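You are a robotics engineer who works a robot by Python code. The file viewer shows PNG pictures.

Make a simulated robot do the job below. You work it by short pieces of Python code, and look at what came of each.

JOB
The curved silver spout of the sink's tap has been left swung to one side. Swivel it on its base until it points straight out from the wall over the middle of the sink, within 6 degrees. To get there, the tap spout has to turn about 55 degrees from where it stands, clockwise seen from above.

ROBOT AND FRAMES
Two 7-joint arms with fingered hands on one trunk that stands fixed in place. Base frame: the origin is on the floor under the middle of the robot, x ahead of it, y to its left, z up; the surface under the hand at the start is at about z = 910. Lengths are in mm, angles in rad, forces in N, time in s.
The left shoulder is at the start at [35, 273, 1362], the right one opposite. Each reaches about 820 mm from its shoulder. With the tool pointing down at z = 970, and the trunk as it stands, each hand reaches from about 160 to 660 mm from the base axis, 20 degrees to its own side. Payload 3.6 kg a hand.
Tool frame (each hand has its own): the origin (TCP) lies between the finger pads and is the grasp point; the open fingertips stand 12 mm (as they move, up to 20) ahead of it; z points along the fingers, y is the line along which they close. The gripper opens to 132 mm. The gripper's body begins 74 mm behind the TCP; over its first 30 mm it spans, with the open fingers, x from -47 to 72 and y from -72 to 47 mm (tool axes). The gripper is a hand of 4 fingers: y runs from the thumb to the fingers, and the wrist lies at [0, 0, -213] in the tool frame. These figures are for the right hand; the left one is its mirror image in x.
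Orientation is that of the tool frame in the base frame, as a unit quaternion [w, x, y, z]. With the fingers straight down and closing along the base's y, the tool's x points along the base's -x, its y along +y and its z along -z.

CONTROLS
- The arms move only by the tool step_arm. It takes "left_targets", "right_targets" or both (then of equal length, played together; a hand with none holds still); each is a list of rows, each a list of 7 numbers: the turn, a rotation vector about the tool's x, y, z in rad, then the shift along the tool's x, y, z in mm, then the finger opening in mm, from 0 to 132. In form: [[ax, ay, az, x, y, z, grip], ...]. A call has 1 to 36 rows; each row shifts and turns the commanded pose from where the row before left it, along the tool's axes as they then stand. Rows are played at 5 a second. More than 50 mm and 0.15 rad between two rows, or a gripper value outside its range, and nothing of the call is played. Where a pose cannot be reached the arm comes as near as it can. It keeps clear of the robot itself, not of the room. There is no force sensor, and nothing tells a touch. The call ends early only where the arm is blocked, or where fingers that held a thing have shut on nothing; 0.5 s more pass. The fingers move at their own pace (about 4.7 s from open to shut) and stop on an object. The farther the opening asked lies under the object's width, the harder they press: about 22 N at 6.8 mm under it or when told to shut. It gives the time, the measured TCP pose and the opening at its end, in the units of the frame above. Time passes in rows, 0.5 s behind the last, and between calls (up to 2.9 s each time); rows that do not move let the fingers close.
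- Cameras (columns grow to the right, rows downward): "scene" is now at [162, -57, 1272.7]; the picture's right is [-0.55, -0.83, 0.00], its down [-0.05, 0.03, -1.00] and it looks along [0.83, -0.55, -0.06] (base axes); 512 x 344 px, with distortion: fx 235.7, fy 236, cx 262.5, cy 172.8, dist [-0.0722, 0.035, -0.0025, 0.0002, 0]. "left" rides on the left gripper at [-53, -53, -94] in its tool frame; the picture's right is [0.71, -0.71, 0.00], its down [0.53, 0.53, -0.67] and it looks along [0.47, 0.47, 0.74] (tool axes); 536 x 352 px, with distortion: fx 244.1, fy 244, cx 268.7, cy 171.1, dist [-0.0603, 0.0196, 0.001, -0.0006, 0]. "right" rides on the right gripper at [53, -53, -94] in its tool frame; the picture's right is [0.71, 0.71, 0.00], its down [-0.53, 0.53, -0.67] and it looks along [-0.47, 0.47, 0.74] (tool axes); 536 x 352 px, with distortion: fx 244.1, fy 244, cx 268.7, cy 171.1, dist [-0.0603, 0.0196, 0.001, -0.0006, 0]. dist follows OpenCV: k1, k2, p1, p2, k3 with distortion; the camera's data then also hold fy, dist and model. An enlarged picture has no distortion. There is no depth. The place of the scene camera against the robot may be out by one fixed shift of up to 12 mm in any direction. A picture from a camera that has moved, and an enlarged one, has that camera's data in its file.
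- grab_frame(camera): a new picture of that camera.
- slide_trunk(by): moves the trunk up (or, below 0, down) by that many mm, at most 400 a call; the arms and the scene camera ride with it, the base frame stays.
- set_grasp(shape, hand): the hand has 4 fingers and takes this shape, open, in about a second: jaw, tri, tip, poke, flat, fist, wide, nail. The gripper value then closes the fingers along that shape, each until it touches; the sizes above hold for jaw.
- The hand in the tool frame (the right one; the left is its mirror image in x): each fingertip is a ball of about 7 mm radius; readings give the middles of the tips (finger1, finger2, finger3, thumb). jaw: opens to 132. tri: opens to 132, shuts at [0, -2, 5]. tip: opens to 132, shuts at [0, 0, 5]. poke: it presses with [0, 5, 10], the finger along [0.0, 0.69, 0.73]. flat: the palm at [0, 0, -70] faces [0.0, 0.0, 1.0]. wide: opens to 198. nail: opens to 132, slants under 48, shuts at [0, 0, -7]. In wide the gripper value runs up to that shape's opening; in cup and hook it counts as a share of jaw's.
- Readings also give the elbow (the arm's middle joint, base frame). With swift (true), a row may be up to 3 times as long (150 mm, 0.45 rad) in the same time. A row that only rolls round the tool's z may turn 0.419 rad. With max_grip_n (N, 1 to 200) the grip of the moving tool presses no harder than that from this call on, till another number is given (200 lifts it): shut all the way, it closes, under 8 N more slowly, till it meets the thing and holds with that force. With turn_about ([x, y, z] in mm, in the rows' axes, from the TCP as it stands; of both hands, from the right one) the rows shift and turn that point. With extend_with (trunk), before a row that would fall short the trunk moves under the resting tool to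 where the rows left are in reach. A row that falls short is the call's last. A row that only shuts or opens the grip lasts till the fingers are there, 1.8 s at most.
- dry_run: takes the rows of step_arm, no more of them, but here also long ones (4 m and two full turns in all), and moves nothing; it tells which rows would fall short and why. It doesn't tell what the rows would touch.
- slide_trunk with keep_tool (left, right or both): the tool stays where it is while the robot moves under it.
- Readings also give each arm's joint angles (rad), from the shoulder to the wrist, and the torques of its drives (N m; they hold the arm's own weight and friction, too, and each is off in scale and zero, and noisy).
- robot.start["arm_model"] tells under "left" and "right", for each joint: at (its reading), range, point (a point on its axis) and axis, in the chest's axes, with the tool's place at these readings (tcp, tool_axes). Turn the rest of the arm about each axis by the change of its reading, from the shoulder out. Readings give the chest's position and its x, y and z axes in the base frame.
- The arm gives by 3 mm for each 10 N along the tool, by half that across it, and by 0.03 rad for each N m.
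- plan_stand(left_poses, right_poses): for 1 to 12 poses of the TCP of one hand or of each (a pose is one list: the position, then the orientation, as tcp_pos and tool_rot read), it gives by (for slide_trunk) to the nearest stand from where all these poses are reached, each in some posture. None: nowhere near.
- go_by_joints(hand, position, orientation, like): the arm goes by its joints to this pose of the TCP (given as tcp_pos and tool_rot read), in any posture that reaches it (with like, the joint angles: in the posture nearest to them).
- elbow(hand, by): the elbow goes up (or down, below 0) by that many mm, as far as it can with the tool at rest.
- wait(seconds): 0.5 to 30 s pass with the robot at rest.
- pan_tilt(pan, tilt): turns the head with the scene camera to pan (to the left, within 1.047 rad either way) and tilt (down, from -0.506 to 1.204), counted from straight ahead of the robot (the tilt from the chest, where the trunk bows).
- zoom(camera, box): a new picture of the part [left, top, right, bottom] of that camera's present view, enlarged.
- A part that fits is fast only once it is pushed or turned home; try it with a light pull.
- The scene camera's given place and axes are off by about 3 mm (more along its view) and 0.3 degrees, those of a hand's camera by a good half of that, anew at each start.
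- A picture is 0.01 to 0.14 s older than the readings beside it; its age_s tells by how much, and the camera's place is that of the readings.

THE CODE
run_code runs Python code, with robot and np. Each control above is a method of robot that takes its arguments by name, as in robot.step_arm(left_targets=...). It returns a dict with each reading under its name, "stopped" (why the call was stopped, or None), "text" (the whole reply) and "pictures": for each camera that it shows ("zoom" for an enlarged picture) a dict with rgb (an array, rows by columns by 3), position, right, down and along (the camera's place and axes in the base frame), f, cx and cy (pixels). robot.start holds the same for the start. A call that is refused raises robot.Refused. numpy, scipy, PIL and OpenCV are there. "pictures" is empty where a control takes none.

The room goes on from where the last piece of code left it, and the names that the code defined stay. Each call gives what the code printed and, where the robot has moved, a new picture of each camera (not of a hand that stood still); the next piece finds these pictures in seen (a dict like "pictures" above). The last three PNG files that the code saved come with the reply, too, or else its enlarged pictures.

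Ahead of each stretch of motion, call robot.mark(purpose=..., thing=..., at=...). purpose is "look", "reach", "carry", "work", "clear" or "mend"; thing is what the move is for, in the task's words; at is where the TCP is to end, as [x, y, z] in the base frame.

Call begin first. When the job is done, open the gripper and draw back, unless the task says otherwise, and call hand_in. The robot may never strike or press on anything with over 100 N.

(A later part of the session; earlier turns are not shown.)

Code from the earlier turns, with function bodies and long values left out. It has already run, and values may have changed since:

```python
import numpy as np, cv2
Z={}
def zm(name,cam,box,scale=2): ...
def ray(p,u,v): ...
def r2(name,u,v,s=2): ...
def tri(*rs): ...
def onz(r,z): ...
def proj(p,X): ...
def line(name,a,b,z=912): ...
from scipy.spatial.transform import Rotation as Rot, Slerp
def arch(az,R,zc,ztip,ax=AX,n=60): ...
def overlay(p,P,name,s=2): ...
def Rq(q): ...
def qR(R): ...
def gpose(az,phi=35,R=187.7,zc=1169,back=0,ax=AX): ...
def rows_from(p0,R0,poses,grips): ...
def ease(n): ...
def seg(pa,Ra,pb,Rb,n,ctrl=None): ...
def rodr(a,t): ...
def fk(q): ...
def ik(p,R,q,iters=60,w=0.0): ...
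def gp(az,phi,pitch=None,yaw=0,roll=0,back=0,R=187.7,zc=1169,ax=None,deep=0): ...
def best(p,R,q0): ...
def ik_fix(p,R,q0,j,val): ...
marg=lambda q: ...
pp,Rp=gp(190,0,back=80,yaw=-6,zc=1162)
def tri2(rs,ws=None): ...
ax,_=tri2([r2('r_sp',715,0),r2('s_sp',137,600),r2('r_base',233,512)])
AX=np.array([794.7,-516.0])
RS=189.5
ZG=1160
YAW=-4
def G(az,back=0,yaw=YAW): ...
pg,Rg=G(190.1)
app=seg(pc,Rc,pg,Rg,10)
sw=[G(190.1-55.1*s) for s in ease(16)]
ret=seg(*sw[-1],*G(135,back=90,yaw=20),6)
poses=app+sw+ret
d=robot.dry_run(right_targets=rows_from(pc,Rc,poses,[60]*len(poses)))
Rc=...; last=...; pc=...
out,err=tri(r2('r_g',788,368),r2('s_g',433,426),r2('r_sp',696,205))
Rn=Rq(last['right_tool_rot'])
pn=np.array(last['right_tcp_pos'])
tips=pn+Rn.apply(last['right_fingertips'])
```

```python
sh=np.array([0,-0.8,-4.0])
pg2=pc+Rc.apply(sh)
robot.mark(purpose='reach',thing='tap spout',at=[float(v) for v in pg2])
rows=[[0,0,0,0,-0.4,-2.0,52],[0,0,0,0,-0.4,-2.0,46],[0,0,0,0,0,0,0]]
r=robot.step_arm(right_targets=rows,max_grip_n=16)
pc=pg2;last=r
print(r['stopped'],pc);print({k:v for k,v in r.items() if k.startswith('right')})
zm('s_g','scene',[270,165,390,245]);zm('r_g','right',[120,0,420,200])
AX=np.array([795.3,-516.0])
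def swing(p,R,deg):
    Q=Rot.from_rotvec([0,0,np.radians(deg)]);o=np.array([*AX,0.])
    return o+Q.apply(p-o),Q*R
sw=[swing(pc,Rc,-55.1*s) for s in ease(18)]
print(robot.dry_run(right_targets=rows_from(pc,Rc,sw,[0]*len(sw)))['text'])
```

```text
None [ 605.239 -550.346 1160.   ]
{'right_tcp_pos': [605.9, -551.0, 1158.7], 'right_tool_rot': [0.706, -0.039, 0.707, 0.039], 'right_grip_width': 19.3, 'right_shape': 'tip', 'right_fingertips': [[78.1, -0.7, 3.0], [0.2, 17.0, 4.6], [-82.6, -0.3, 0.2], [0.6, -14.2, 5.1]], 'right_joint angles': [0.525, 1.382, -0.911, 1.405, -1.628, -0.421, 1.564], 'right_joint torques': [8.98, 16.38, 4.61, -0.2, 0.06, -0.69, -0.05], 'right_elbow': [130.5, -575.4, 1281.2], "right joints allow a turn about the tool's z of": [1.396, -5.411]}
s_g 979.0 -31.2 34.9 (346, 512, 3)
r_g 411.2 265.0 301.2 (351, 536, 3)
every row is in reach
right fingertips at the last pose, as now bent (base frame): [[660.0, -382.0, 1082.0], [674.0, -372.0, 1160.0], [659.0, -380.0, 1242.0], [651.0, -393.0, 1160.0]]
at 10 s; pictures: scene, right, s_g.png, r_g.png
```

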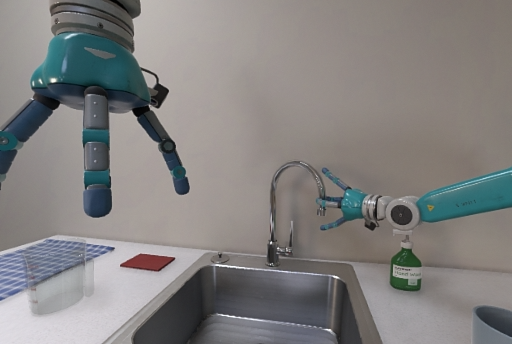

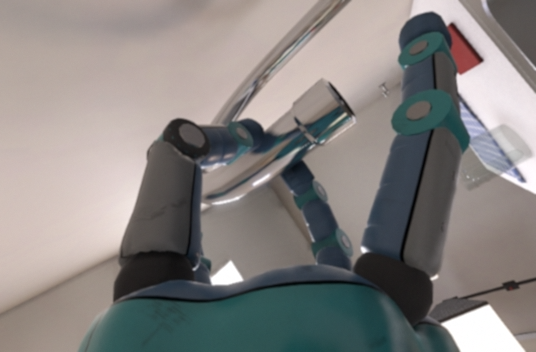

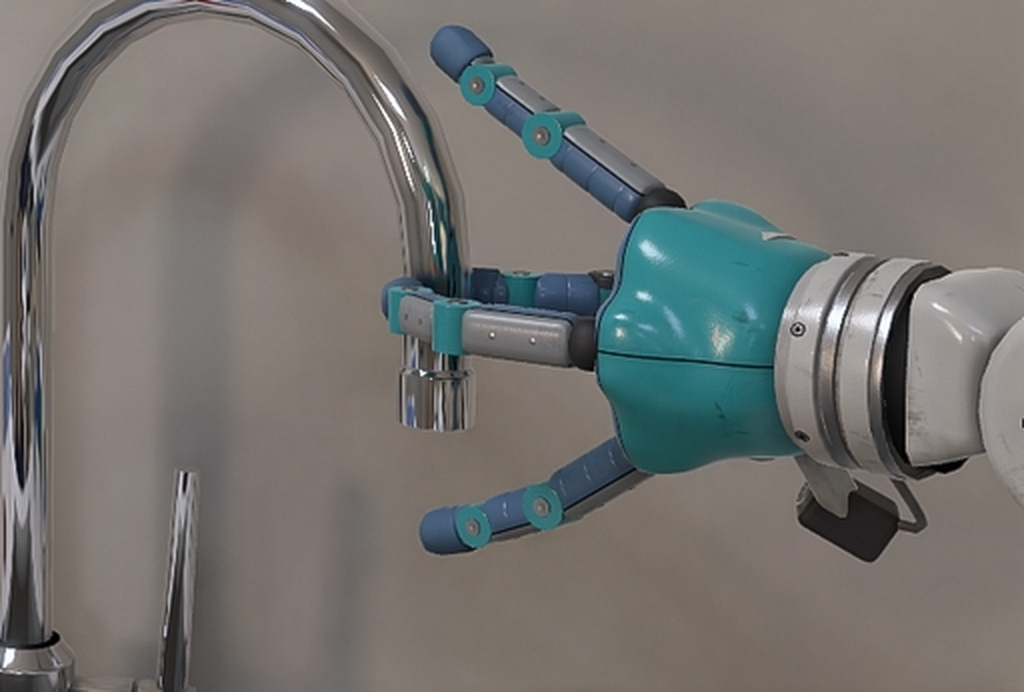

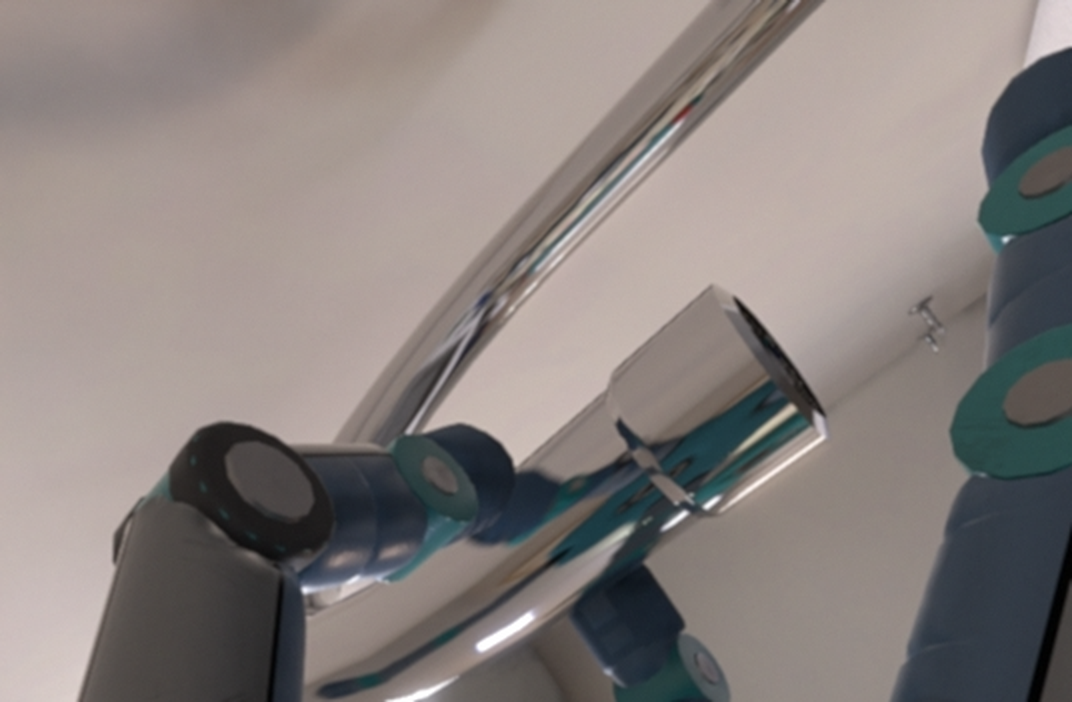

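```python
robot.mark(purpose='work',thing='tap spout',at=[float(v) for v in sw[-1][0]])
r=robot.step_arm(right_targets=rows_from(pc,Rc,sw,[0]*len(sw)))
last=r
if r['stopped'] is None: pc,Rc=sw[-1]
print(r['stopped'],sw[-1][0],np.array(qR(sw[-1][1])));print(r['text'])
zm('s_e','scene',[190,150,370,272]);zm('r_e','right',[120,0,420,200])
```

```text
None [ 658.388 -379.772 1160.   ] [ 0.643  0.293  0.643 -0.293]
clock: 14.5
left_tcp_pos: [417.7, -43.3, 1244.9]
left_tool_rot: [0.0, -0.001, 1.0, 0.0]
left_grip_width: 131.7
left_shape: jaw
left_fingertips: [[-72.3, -0.6, 5.0], [-0.1, 73.2, 4.9], [73.1, 0.2, 5.0], [0.3, -72.9, 5.0]]
left_joint angles: [2.323, 0.307, -1.993, 1.351, -0.599, 1.164, -0.494]
left_joint torques: [10.14, 5.11, 3.9, -3.28, 0.17, -0.01, 0.01]
left_elbow: [270.3, 188.0, 1552.1]
right_tcp_pos: [657.8, -380.2, 1159.1]
right_tool_rot: [0.644, 0.291, 0.643, -0.294]
right_grip_width: 19.6
right_shape: tip
right_fingertips: [[76.4, 0.4, 4.5], [-0.5, 15.9, 4.6], [-82.6, -0.2, 0.2], [0.6, -14.2, 5.1]]
right_joint angles: [0.937, 0.611, -0.995, 1.29, -0.459, -1.618, 0.086]
right_joint torques: [17.52, 6.55, 3.76, 3.01, -1.69, -0.08, -0.01]
right_elbow: [291.5, -398.2, 1196.7]
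right joints allow a turn about the tool's z of: [3.316, -4.014]
trunk travel left (down, up): [-606.0, 70.0]
chest position: [1.4, -0.1, 1329.3]
chest axes: [[1.0, 0.0, -0.0025], [0.0, 1.0, 0.0002], [0.0025, -0.0002, 1.0]]
head pan, tilt: [-0.585, 0.054]
s_e 652.2 205.7 63.5 (346, 512, 3)
r_e 411.2 265.0 301.2 (351, 536, 3)
at 15 s; pictures: scene, right, s_e.png, r_e.png
```

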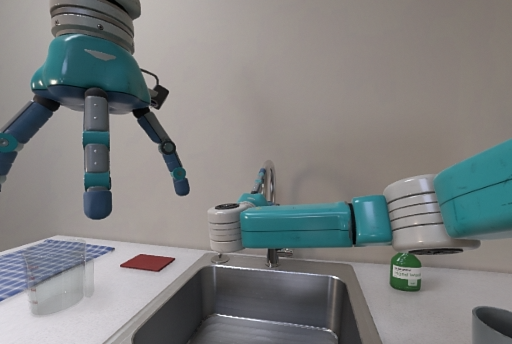

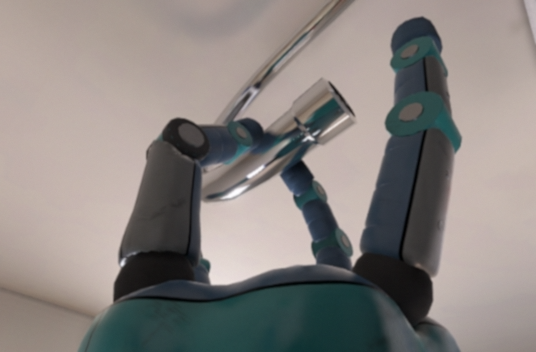

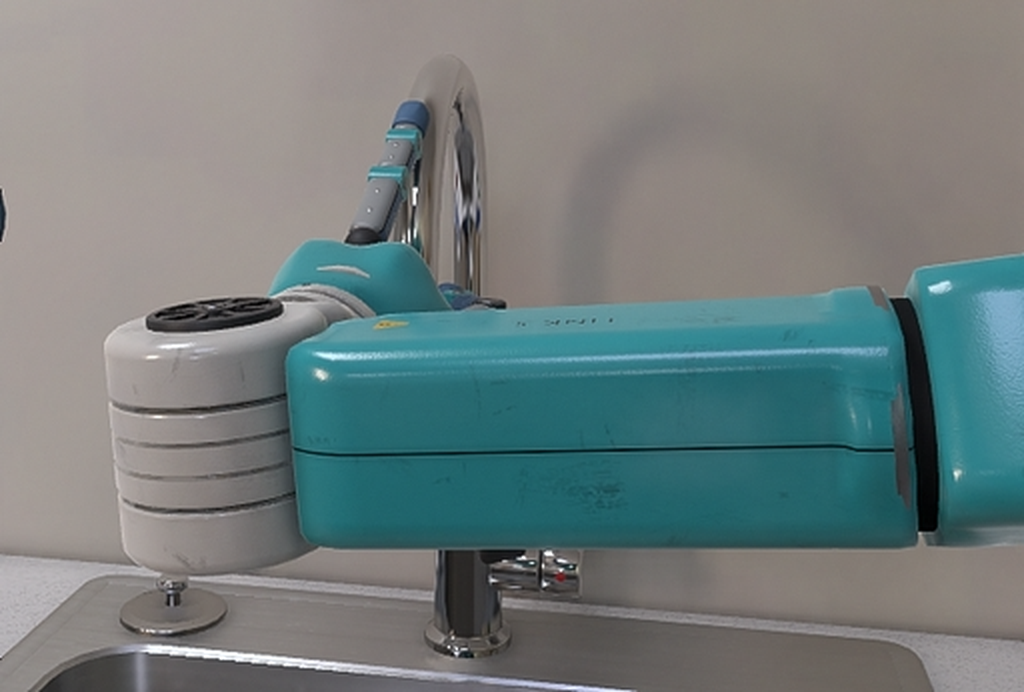

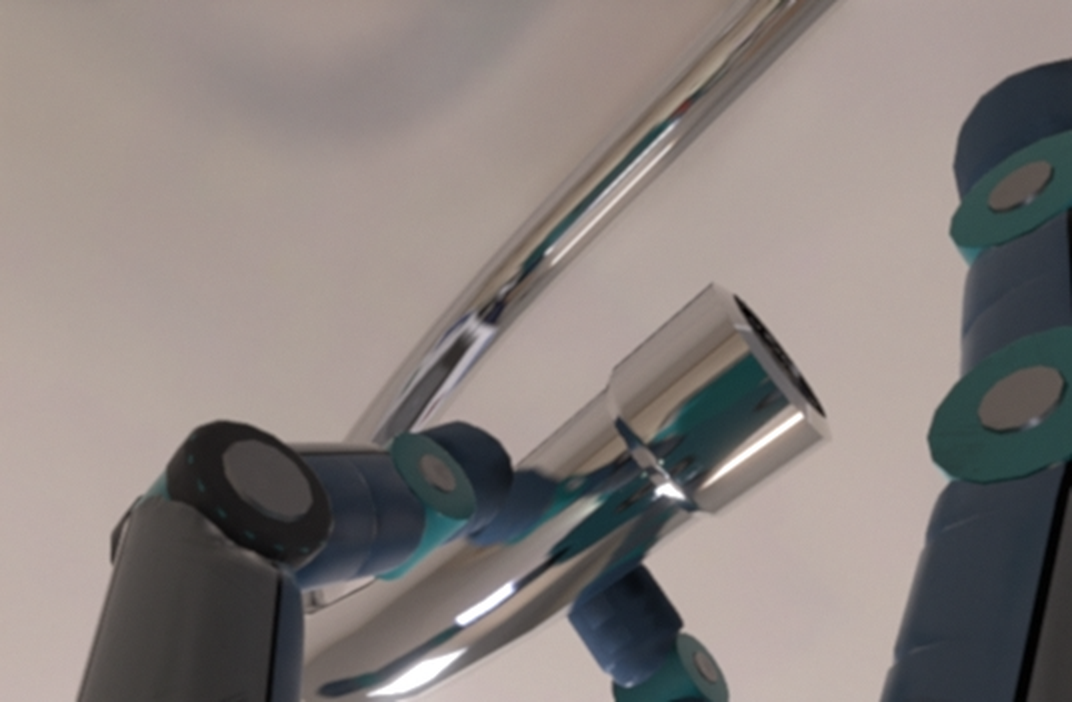

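```python
ax2,res=tri2([r2('r_e',786,0),r2('r_g',768,0),r2('r_sp',715,0),r2('s_sp',137,600),r2('r_base',233,512)]);print(ax2,res)
Rn=Rq(last['right_tool_rot']);pn=np.array(last['right_tcp_pos'])
tube=pn+Rn.apply([0,0.8,2.0]);d=tube[:2]-ax2;print(tube,np.linalg.norm(d),np.degrees(np.arctan2(d[1],d[0])))
overlay(Z['s_e'],arch(135,RS,1167,1117,ax2),'ov_s.png')
# way back: open at rest, then draw back towards the robot's right side
pend=np.array([520.,-350.,1185.]);Rend=gp(170,0,pitch=5)[1]
ctrl=pc+Rc.apply([0,0,-70])
ret=[(pc,Rc)]+seg(pc,Rc,pend,Rend,9,ctrl)
grips=[64]+list(np.linspace(69,109,9))
q=np.array(last['right_joint angles'])
for (p,R),g in zip(ret,grips):
    q,e=ik(p,R,q);pts=fk(q)[2]
    print(p.round(0),'tube in tool',R.inv().apply(tube-p).round(0),'wrist',pts[5].round(0),'elbow',pts[3].round(0),round(marg(q),2))
print(robot.dry_run(right_targets=rows_from(pc,Rc,ret,grips))['text'])
```

```text
[ 795.231 -515.188] [-0.977 -0.535  1.121  1.604 -1.11 ]
[ 659.718 -381.181 1159.103] 190.58262956720318 135.32000661386277
[ 658. -380. 1160.] tube in tool [1. 0. 2.] wrist [ 519. -219. 1160.] elbow [ 293. -396. 1199.] 0.39
[ 653. -374. 1160.] tube in tool [ 1. -0. 10.] wrist [ 506. -219. 1161.] elbow [ 288. -405. 1197.] 0.4
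[ 643. -365. 1161.] tube in tool [ 1. -0. 24.] wrist [ 486. -220. 1164.] elbow [ 279. -420. 1196.] 0.4
[ 628. -356. 1162.] tube in tool [ 2. -1. 40.] wrist [ 460. -225. 1167.] elbow [ 267. -439. 1196.] 0.42
[ 611. -349. 1165.] tube in tool [ 3. -1. 59.] wrist [ 431. -235. 1172.] elbow [ 252. -461. 1198.] 0.45
[ 590. -344. 1168.] tube in tool [ 5. -2. 79.] wrist [ 400. -249. 1179.] elbow [ 235. -485. 1204.] 0.49
[ 569. -343. 1173.] tube in tool [ 7. -3. 99.] wrist [ 371. -266. 1186.] elbow [ 215. -508. 1215.] 0.49
[ 548. -345. 1178.] tube in tool [ 10.  -4. 118.] wrist [ 345. -285. 1193.] elbow [ 194. -530. 1229.] 0.38
[ 531. -347. 1182.] tube in tool [ 12.  -5. 134.] wrist [ 324. -302. 1199.] elbow [ 175. -546. 1243.] 0.3
[ 520. -350. 1185.] tube in tool [ 13.  -6. 145.] wrist [ 311. -313. 1204.] elbow [ 162. -556. 1254.] 0.25
every row is in reach
right fingertips at the last pose, as now bent (base frame): [[517.0, -349.0, 1109.0], [527.0, -335.0, 1185.0], [528.0, -351.0, 1268.0], [522.0, -365.0, 1185.0]]
at 15 s; pictures: scene, ov_s.png
```

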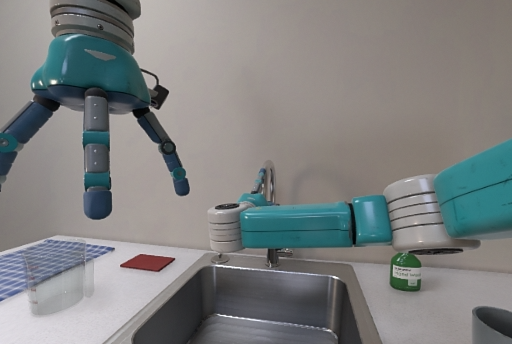

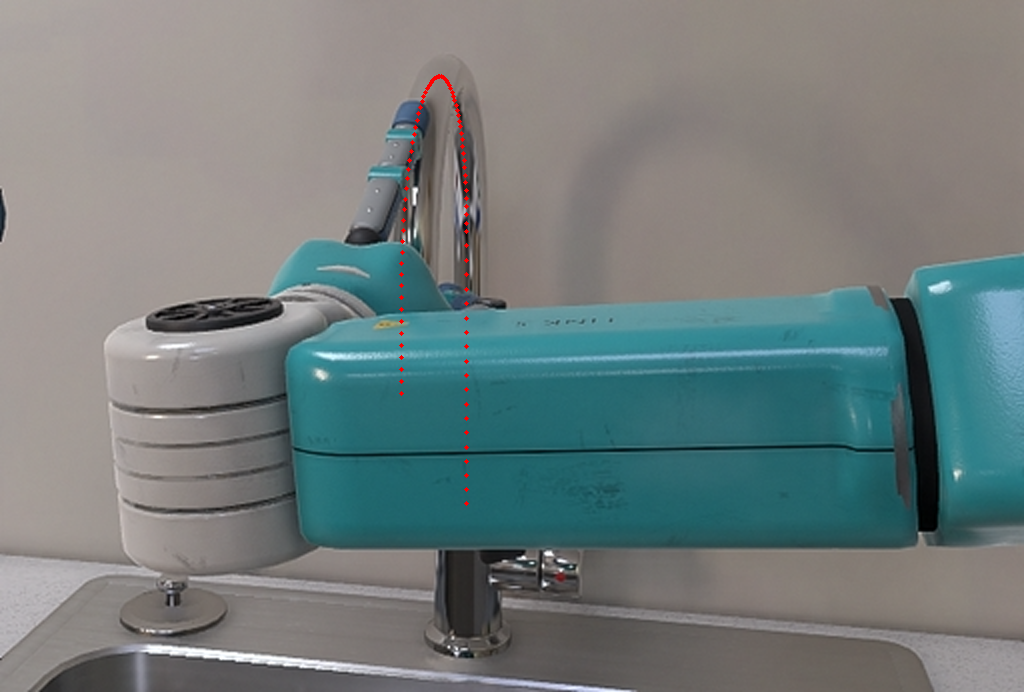

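```python
pend=np.array([505.,-420.,1180.]);Rend=gp(180,0,pitch=0)[1]
ctrl=pc+Rc.apply([0,0,-85])
ret=[(pc,Rc)]+seg(pc,Rc,pend,Rend,10,ctrl)
grips=[66]+list(np.linspace(71,120,10))
q=np.array(last['right_joint angles']);ok=True
for (p,R),g in zip(ret,grips):
    q,e=ik(p,R,q);pts=fk(q)[2];t=R.inv().apply(tube-p)
    if t[2]<30 and abs(t[1])>10: ok=False
    print(p.round(0),'tube in tool',t.round(0),'wrist',pts[5].round(0),'elbow',pts[3].round(0),round(marg(q),2))
rows=rows_from(pc,Rc,ret,grips);rows[0]=[0,0,0,0,0,0,66]
d=robot.dry_run(right_targets=rows);print(d['text'],ok)
if ok and d['text'].startswith('every row'):
    robot.mark(purpose='clear',thing='tap spout',at=[float(v) for v in pend])
    r=robot.step_arm(right_targets=rows);last=r;pc,Rc=ret[-1]
    print(r['stopped'],{k:v for k,v in r.items() if k.startswith('right')})
    zm('s_f','scene',[190,150,370,272]);zm('r_f','right',[200,0,536,220]);zm('s_base2','scene',[235,212,325,272])
```

```text
[ 658. -380. 1160.] tube in tool [1. 0. 2.] wrist [ 519. -219. 1160.] elbow [ 293. -396. 1199.] 0.39
[ 652. -373. 1160.] tube in tool [ 1. -0. 11.] wrist [ 505. -219. 1160.] elbow [ 288. -406. 1197.] 0.4
[ 642. -365. 1160.] tube in tool [ 1. -0. 24.] wrist [ 485. -222. 1160.] elbow [ 278. -422. 1195.] 0.41
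[ 628. -358. 1161.] tube in tool [ 2.  1. 39.] wrist [ 458. -230. 1161.] elbow [ 265. -443. 1195.] 0.44
[ 612. -355. 1163.] tube in tool [ 4.  3. 55.] wrist [ 429. -246. 1163.] elbow [ 247. -468. 1199.] 0.49
[ 592. -358. 1165.] tube in tool [ 6.  7. 71.] wrist [ 398. -269. 1165.] elbow [ 224. -497. 1208.] 0.57
[ 571. -366. 1168.] tube in tool [ 9. 13. 89.] wrist [ 369. -300. 1168.] elbow [ 197. -526. 1224.] 0.52
[ 550. -379. 1171.] tube in tool [ 12.  21. 107.] wrist [ 342. -335. 1171.] elbow [ 166. -552. 1247.] 0.43
[ 531. -394. 1175.] tube in tool [ 16.  28. 126.] wrist [ 320. -369. 1175.] elbow [ 137. -571. 1273.] 0.37
[ 515. -409. 1178.] tube in tool [ 19.  35. 143.] wrist [ 303. -400. 1178.] elbow [ 113. -583. 1297.] 0.35
[ 505. -420. 1180.] tube in tool [ 21.  39. 155.] wrist [ 292. -420. 1180.] elbow [  98. -588. 1314.] 0.35
every row is in reach
right fingertips at the last pose, as now bent (base frame): [[509.0, -420.0, 1104.0], [510.0, -404.0, 1180.0], [506.0, -420.0, 1263.0], [510.0, -434.0, 1180.0]] True
None {'right_tcp_pos': [505.0, -419.5, 1178.4], 'right_tool_rot': [0.706, 0.0, 0.709, 0.001], 'right_grip_width': 119.6, 'right_shape': 'tip', 'right_fingertips': [[96.0, -0.4, -9.9], [0.3, 67.1, 6.0], [-89.6, 0.1, -4.7], [-0.1, -67.1, 4.6]], 'right_joint angles': [0.426, 1.534, -0.955, 2.171, -0.717, -0.901, 0.572], 'right_joint torques': [7.82, 11.54, 4.0, 1.08, -0.77, -0.24, -0.06], 'right_elbow': [97.6, -584.7, 1313.9], "right joints allow a turn about the tool's z of": [5.411, -3.84]}
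s_f 652.2 205.7 63.5 (346, 512, 3)
r_f 370.8 108.3 273.5 (351, 536, 3)
s_base2 1318.4 156.0 -219.9 (346, 512, 3)
at 19 s; pictures: scene, right, s_f.png, r_f.png, s_base2.png
```

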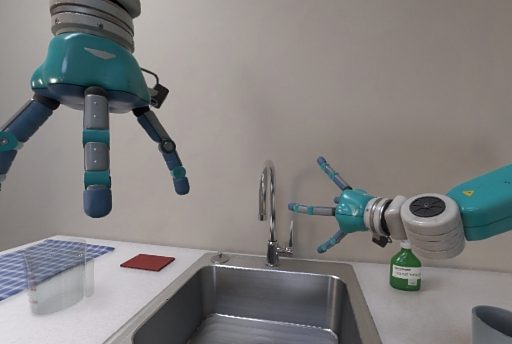

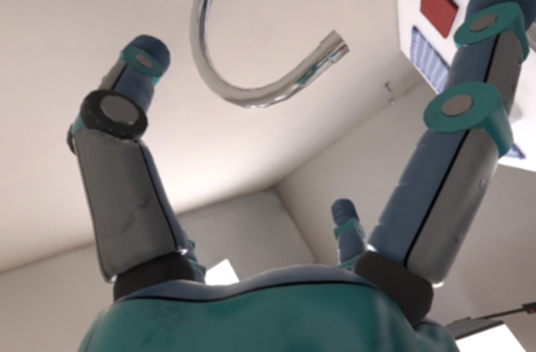

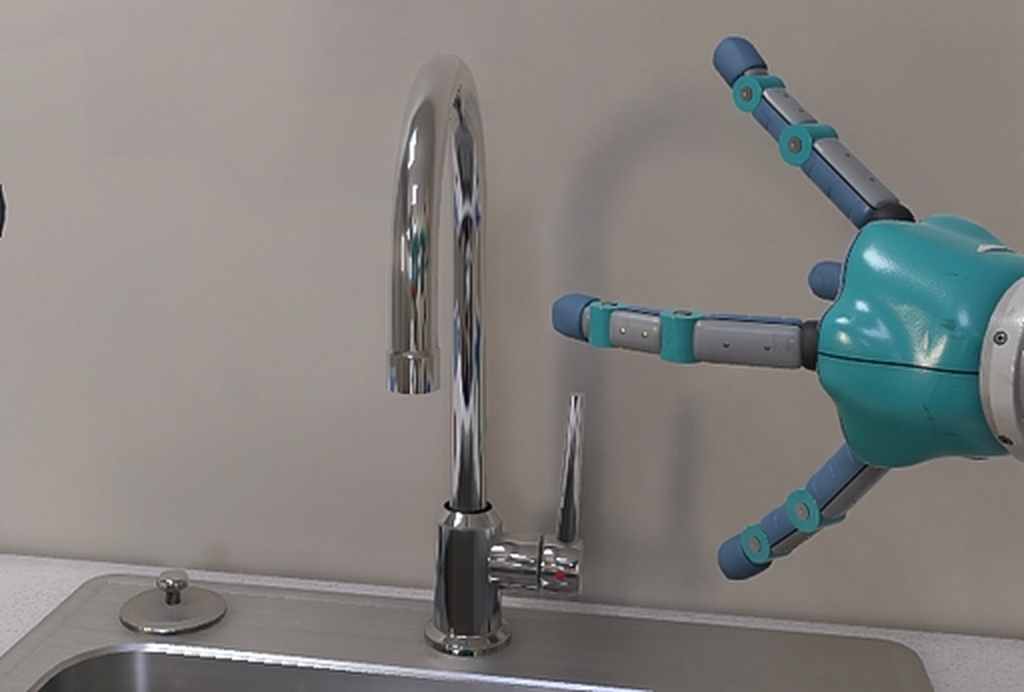

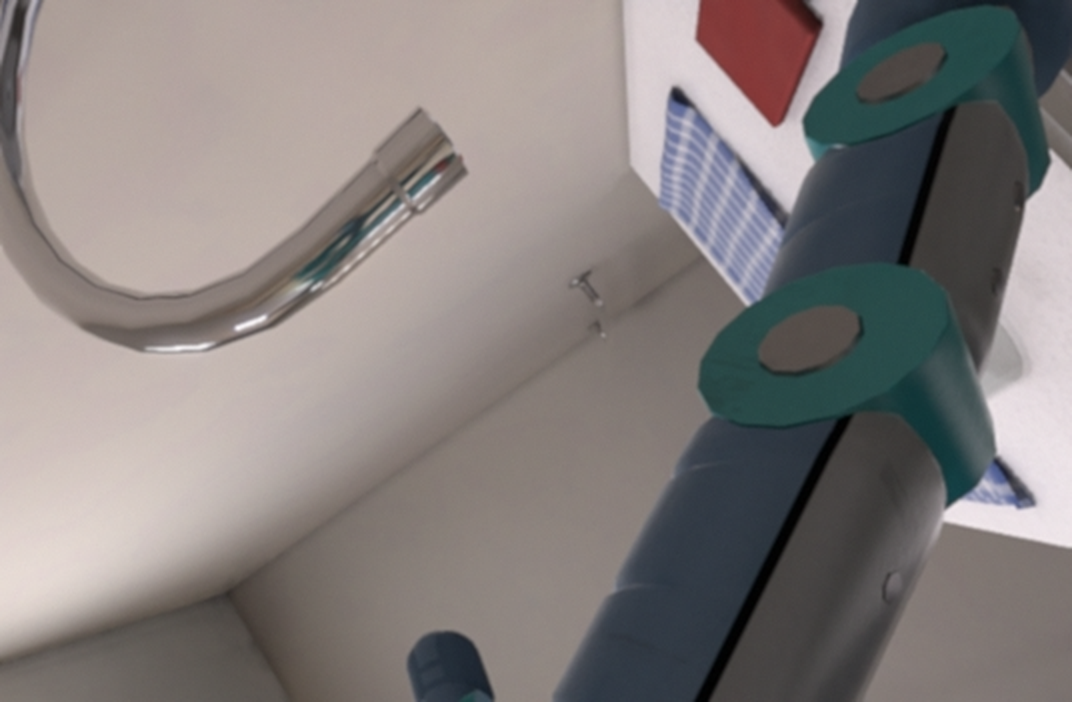

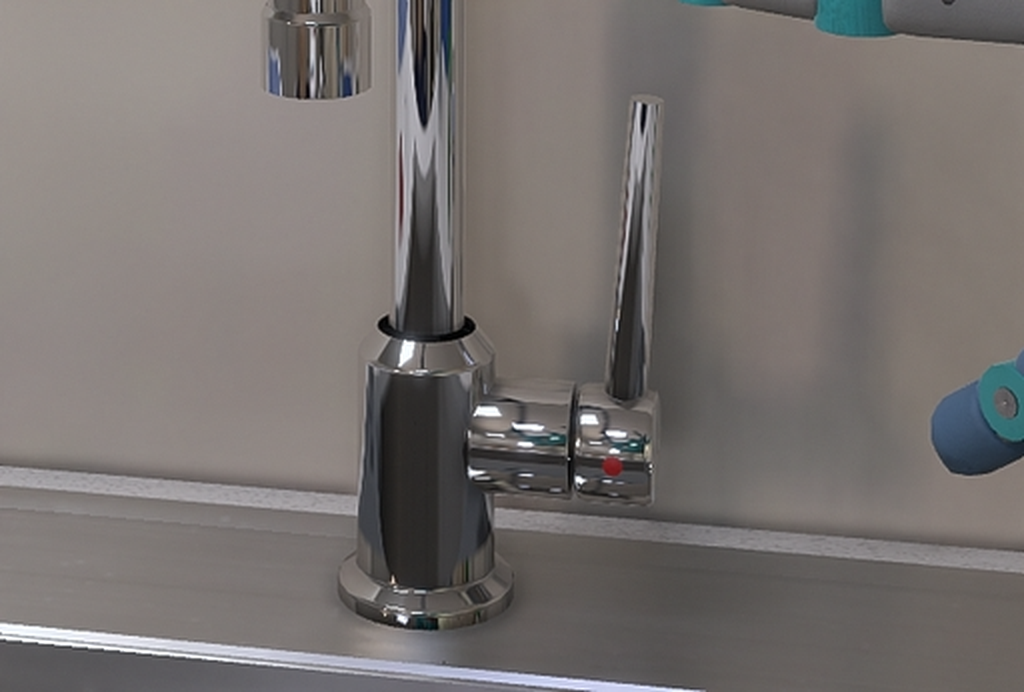

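```python
out,err=tri(r2('r_f',444,140),r2('s_f',414,390));d=out[:2]-ax2
print(out,err,'reach',np.linalg.norm(d),'azimuth',np.degrees(np.arctan2(d[1],d[0])))
line('r_f',(622,0),(631,165),910)
```

```text
[ 655.481 -384.776 1118.383] [0.30224645283903273, 0.3022464528393733] reach 191.147468909099 azimuth 136.97936215117755
r_f [1285.107 -140.557  910.   ] [1606.225  181.016  910.   ] ang 45.04052344655393
at 19 s; pictures: none, as the robot has not moved
```

Request:
hand_in()

```text
Handed in.
```

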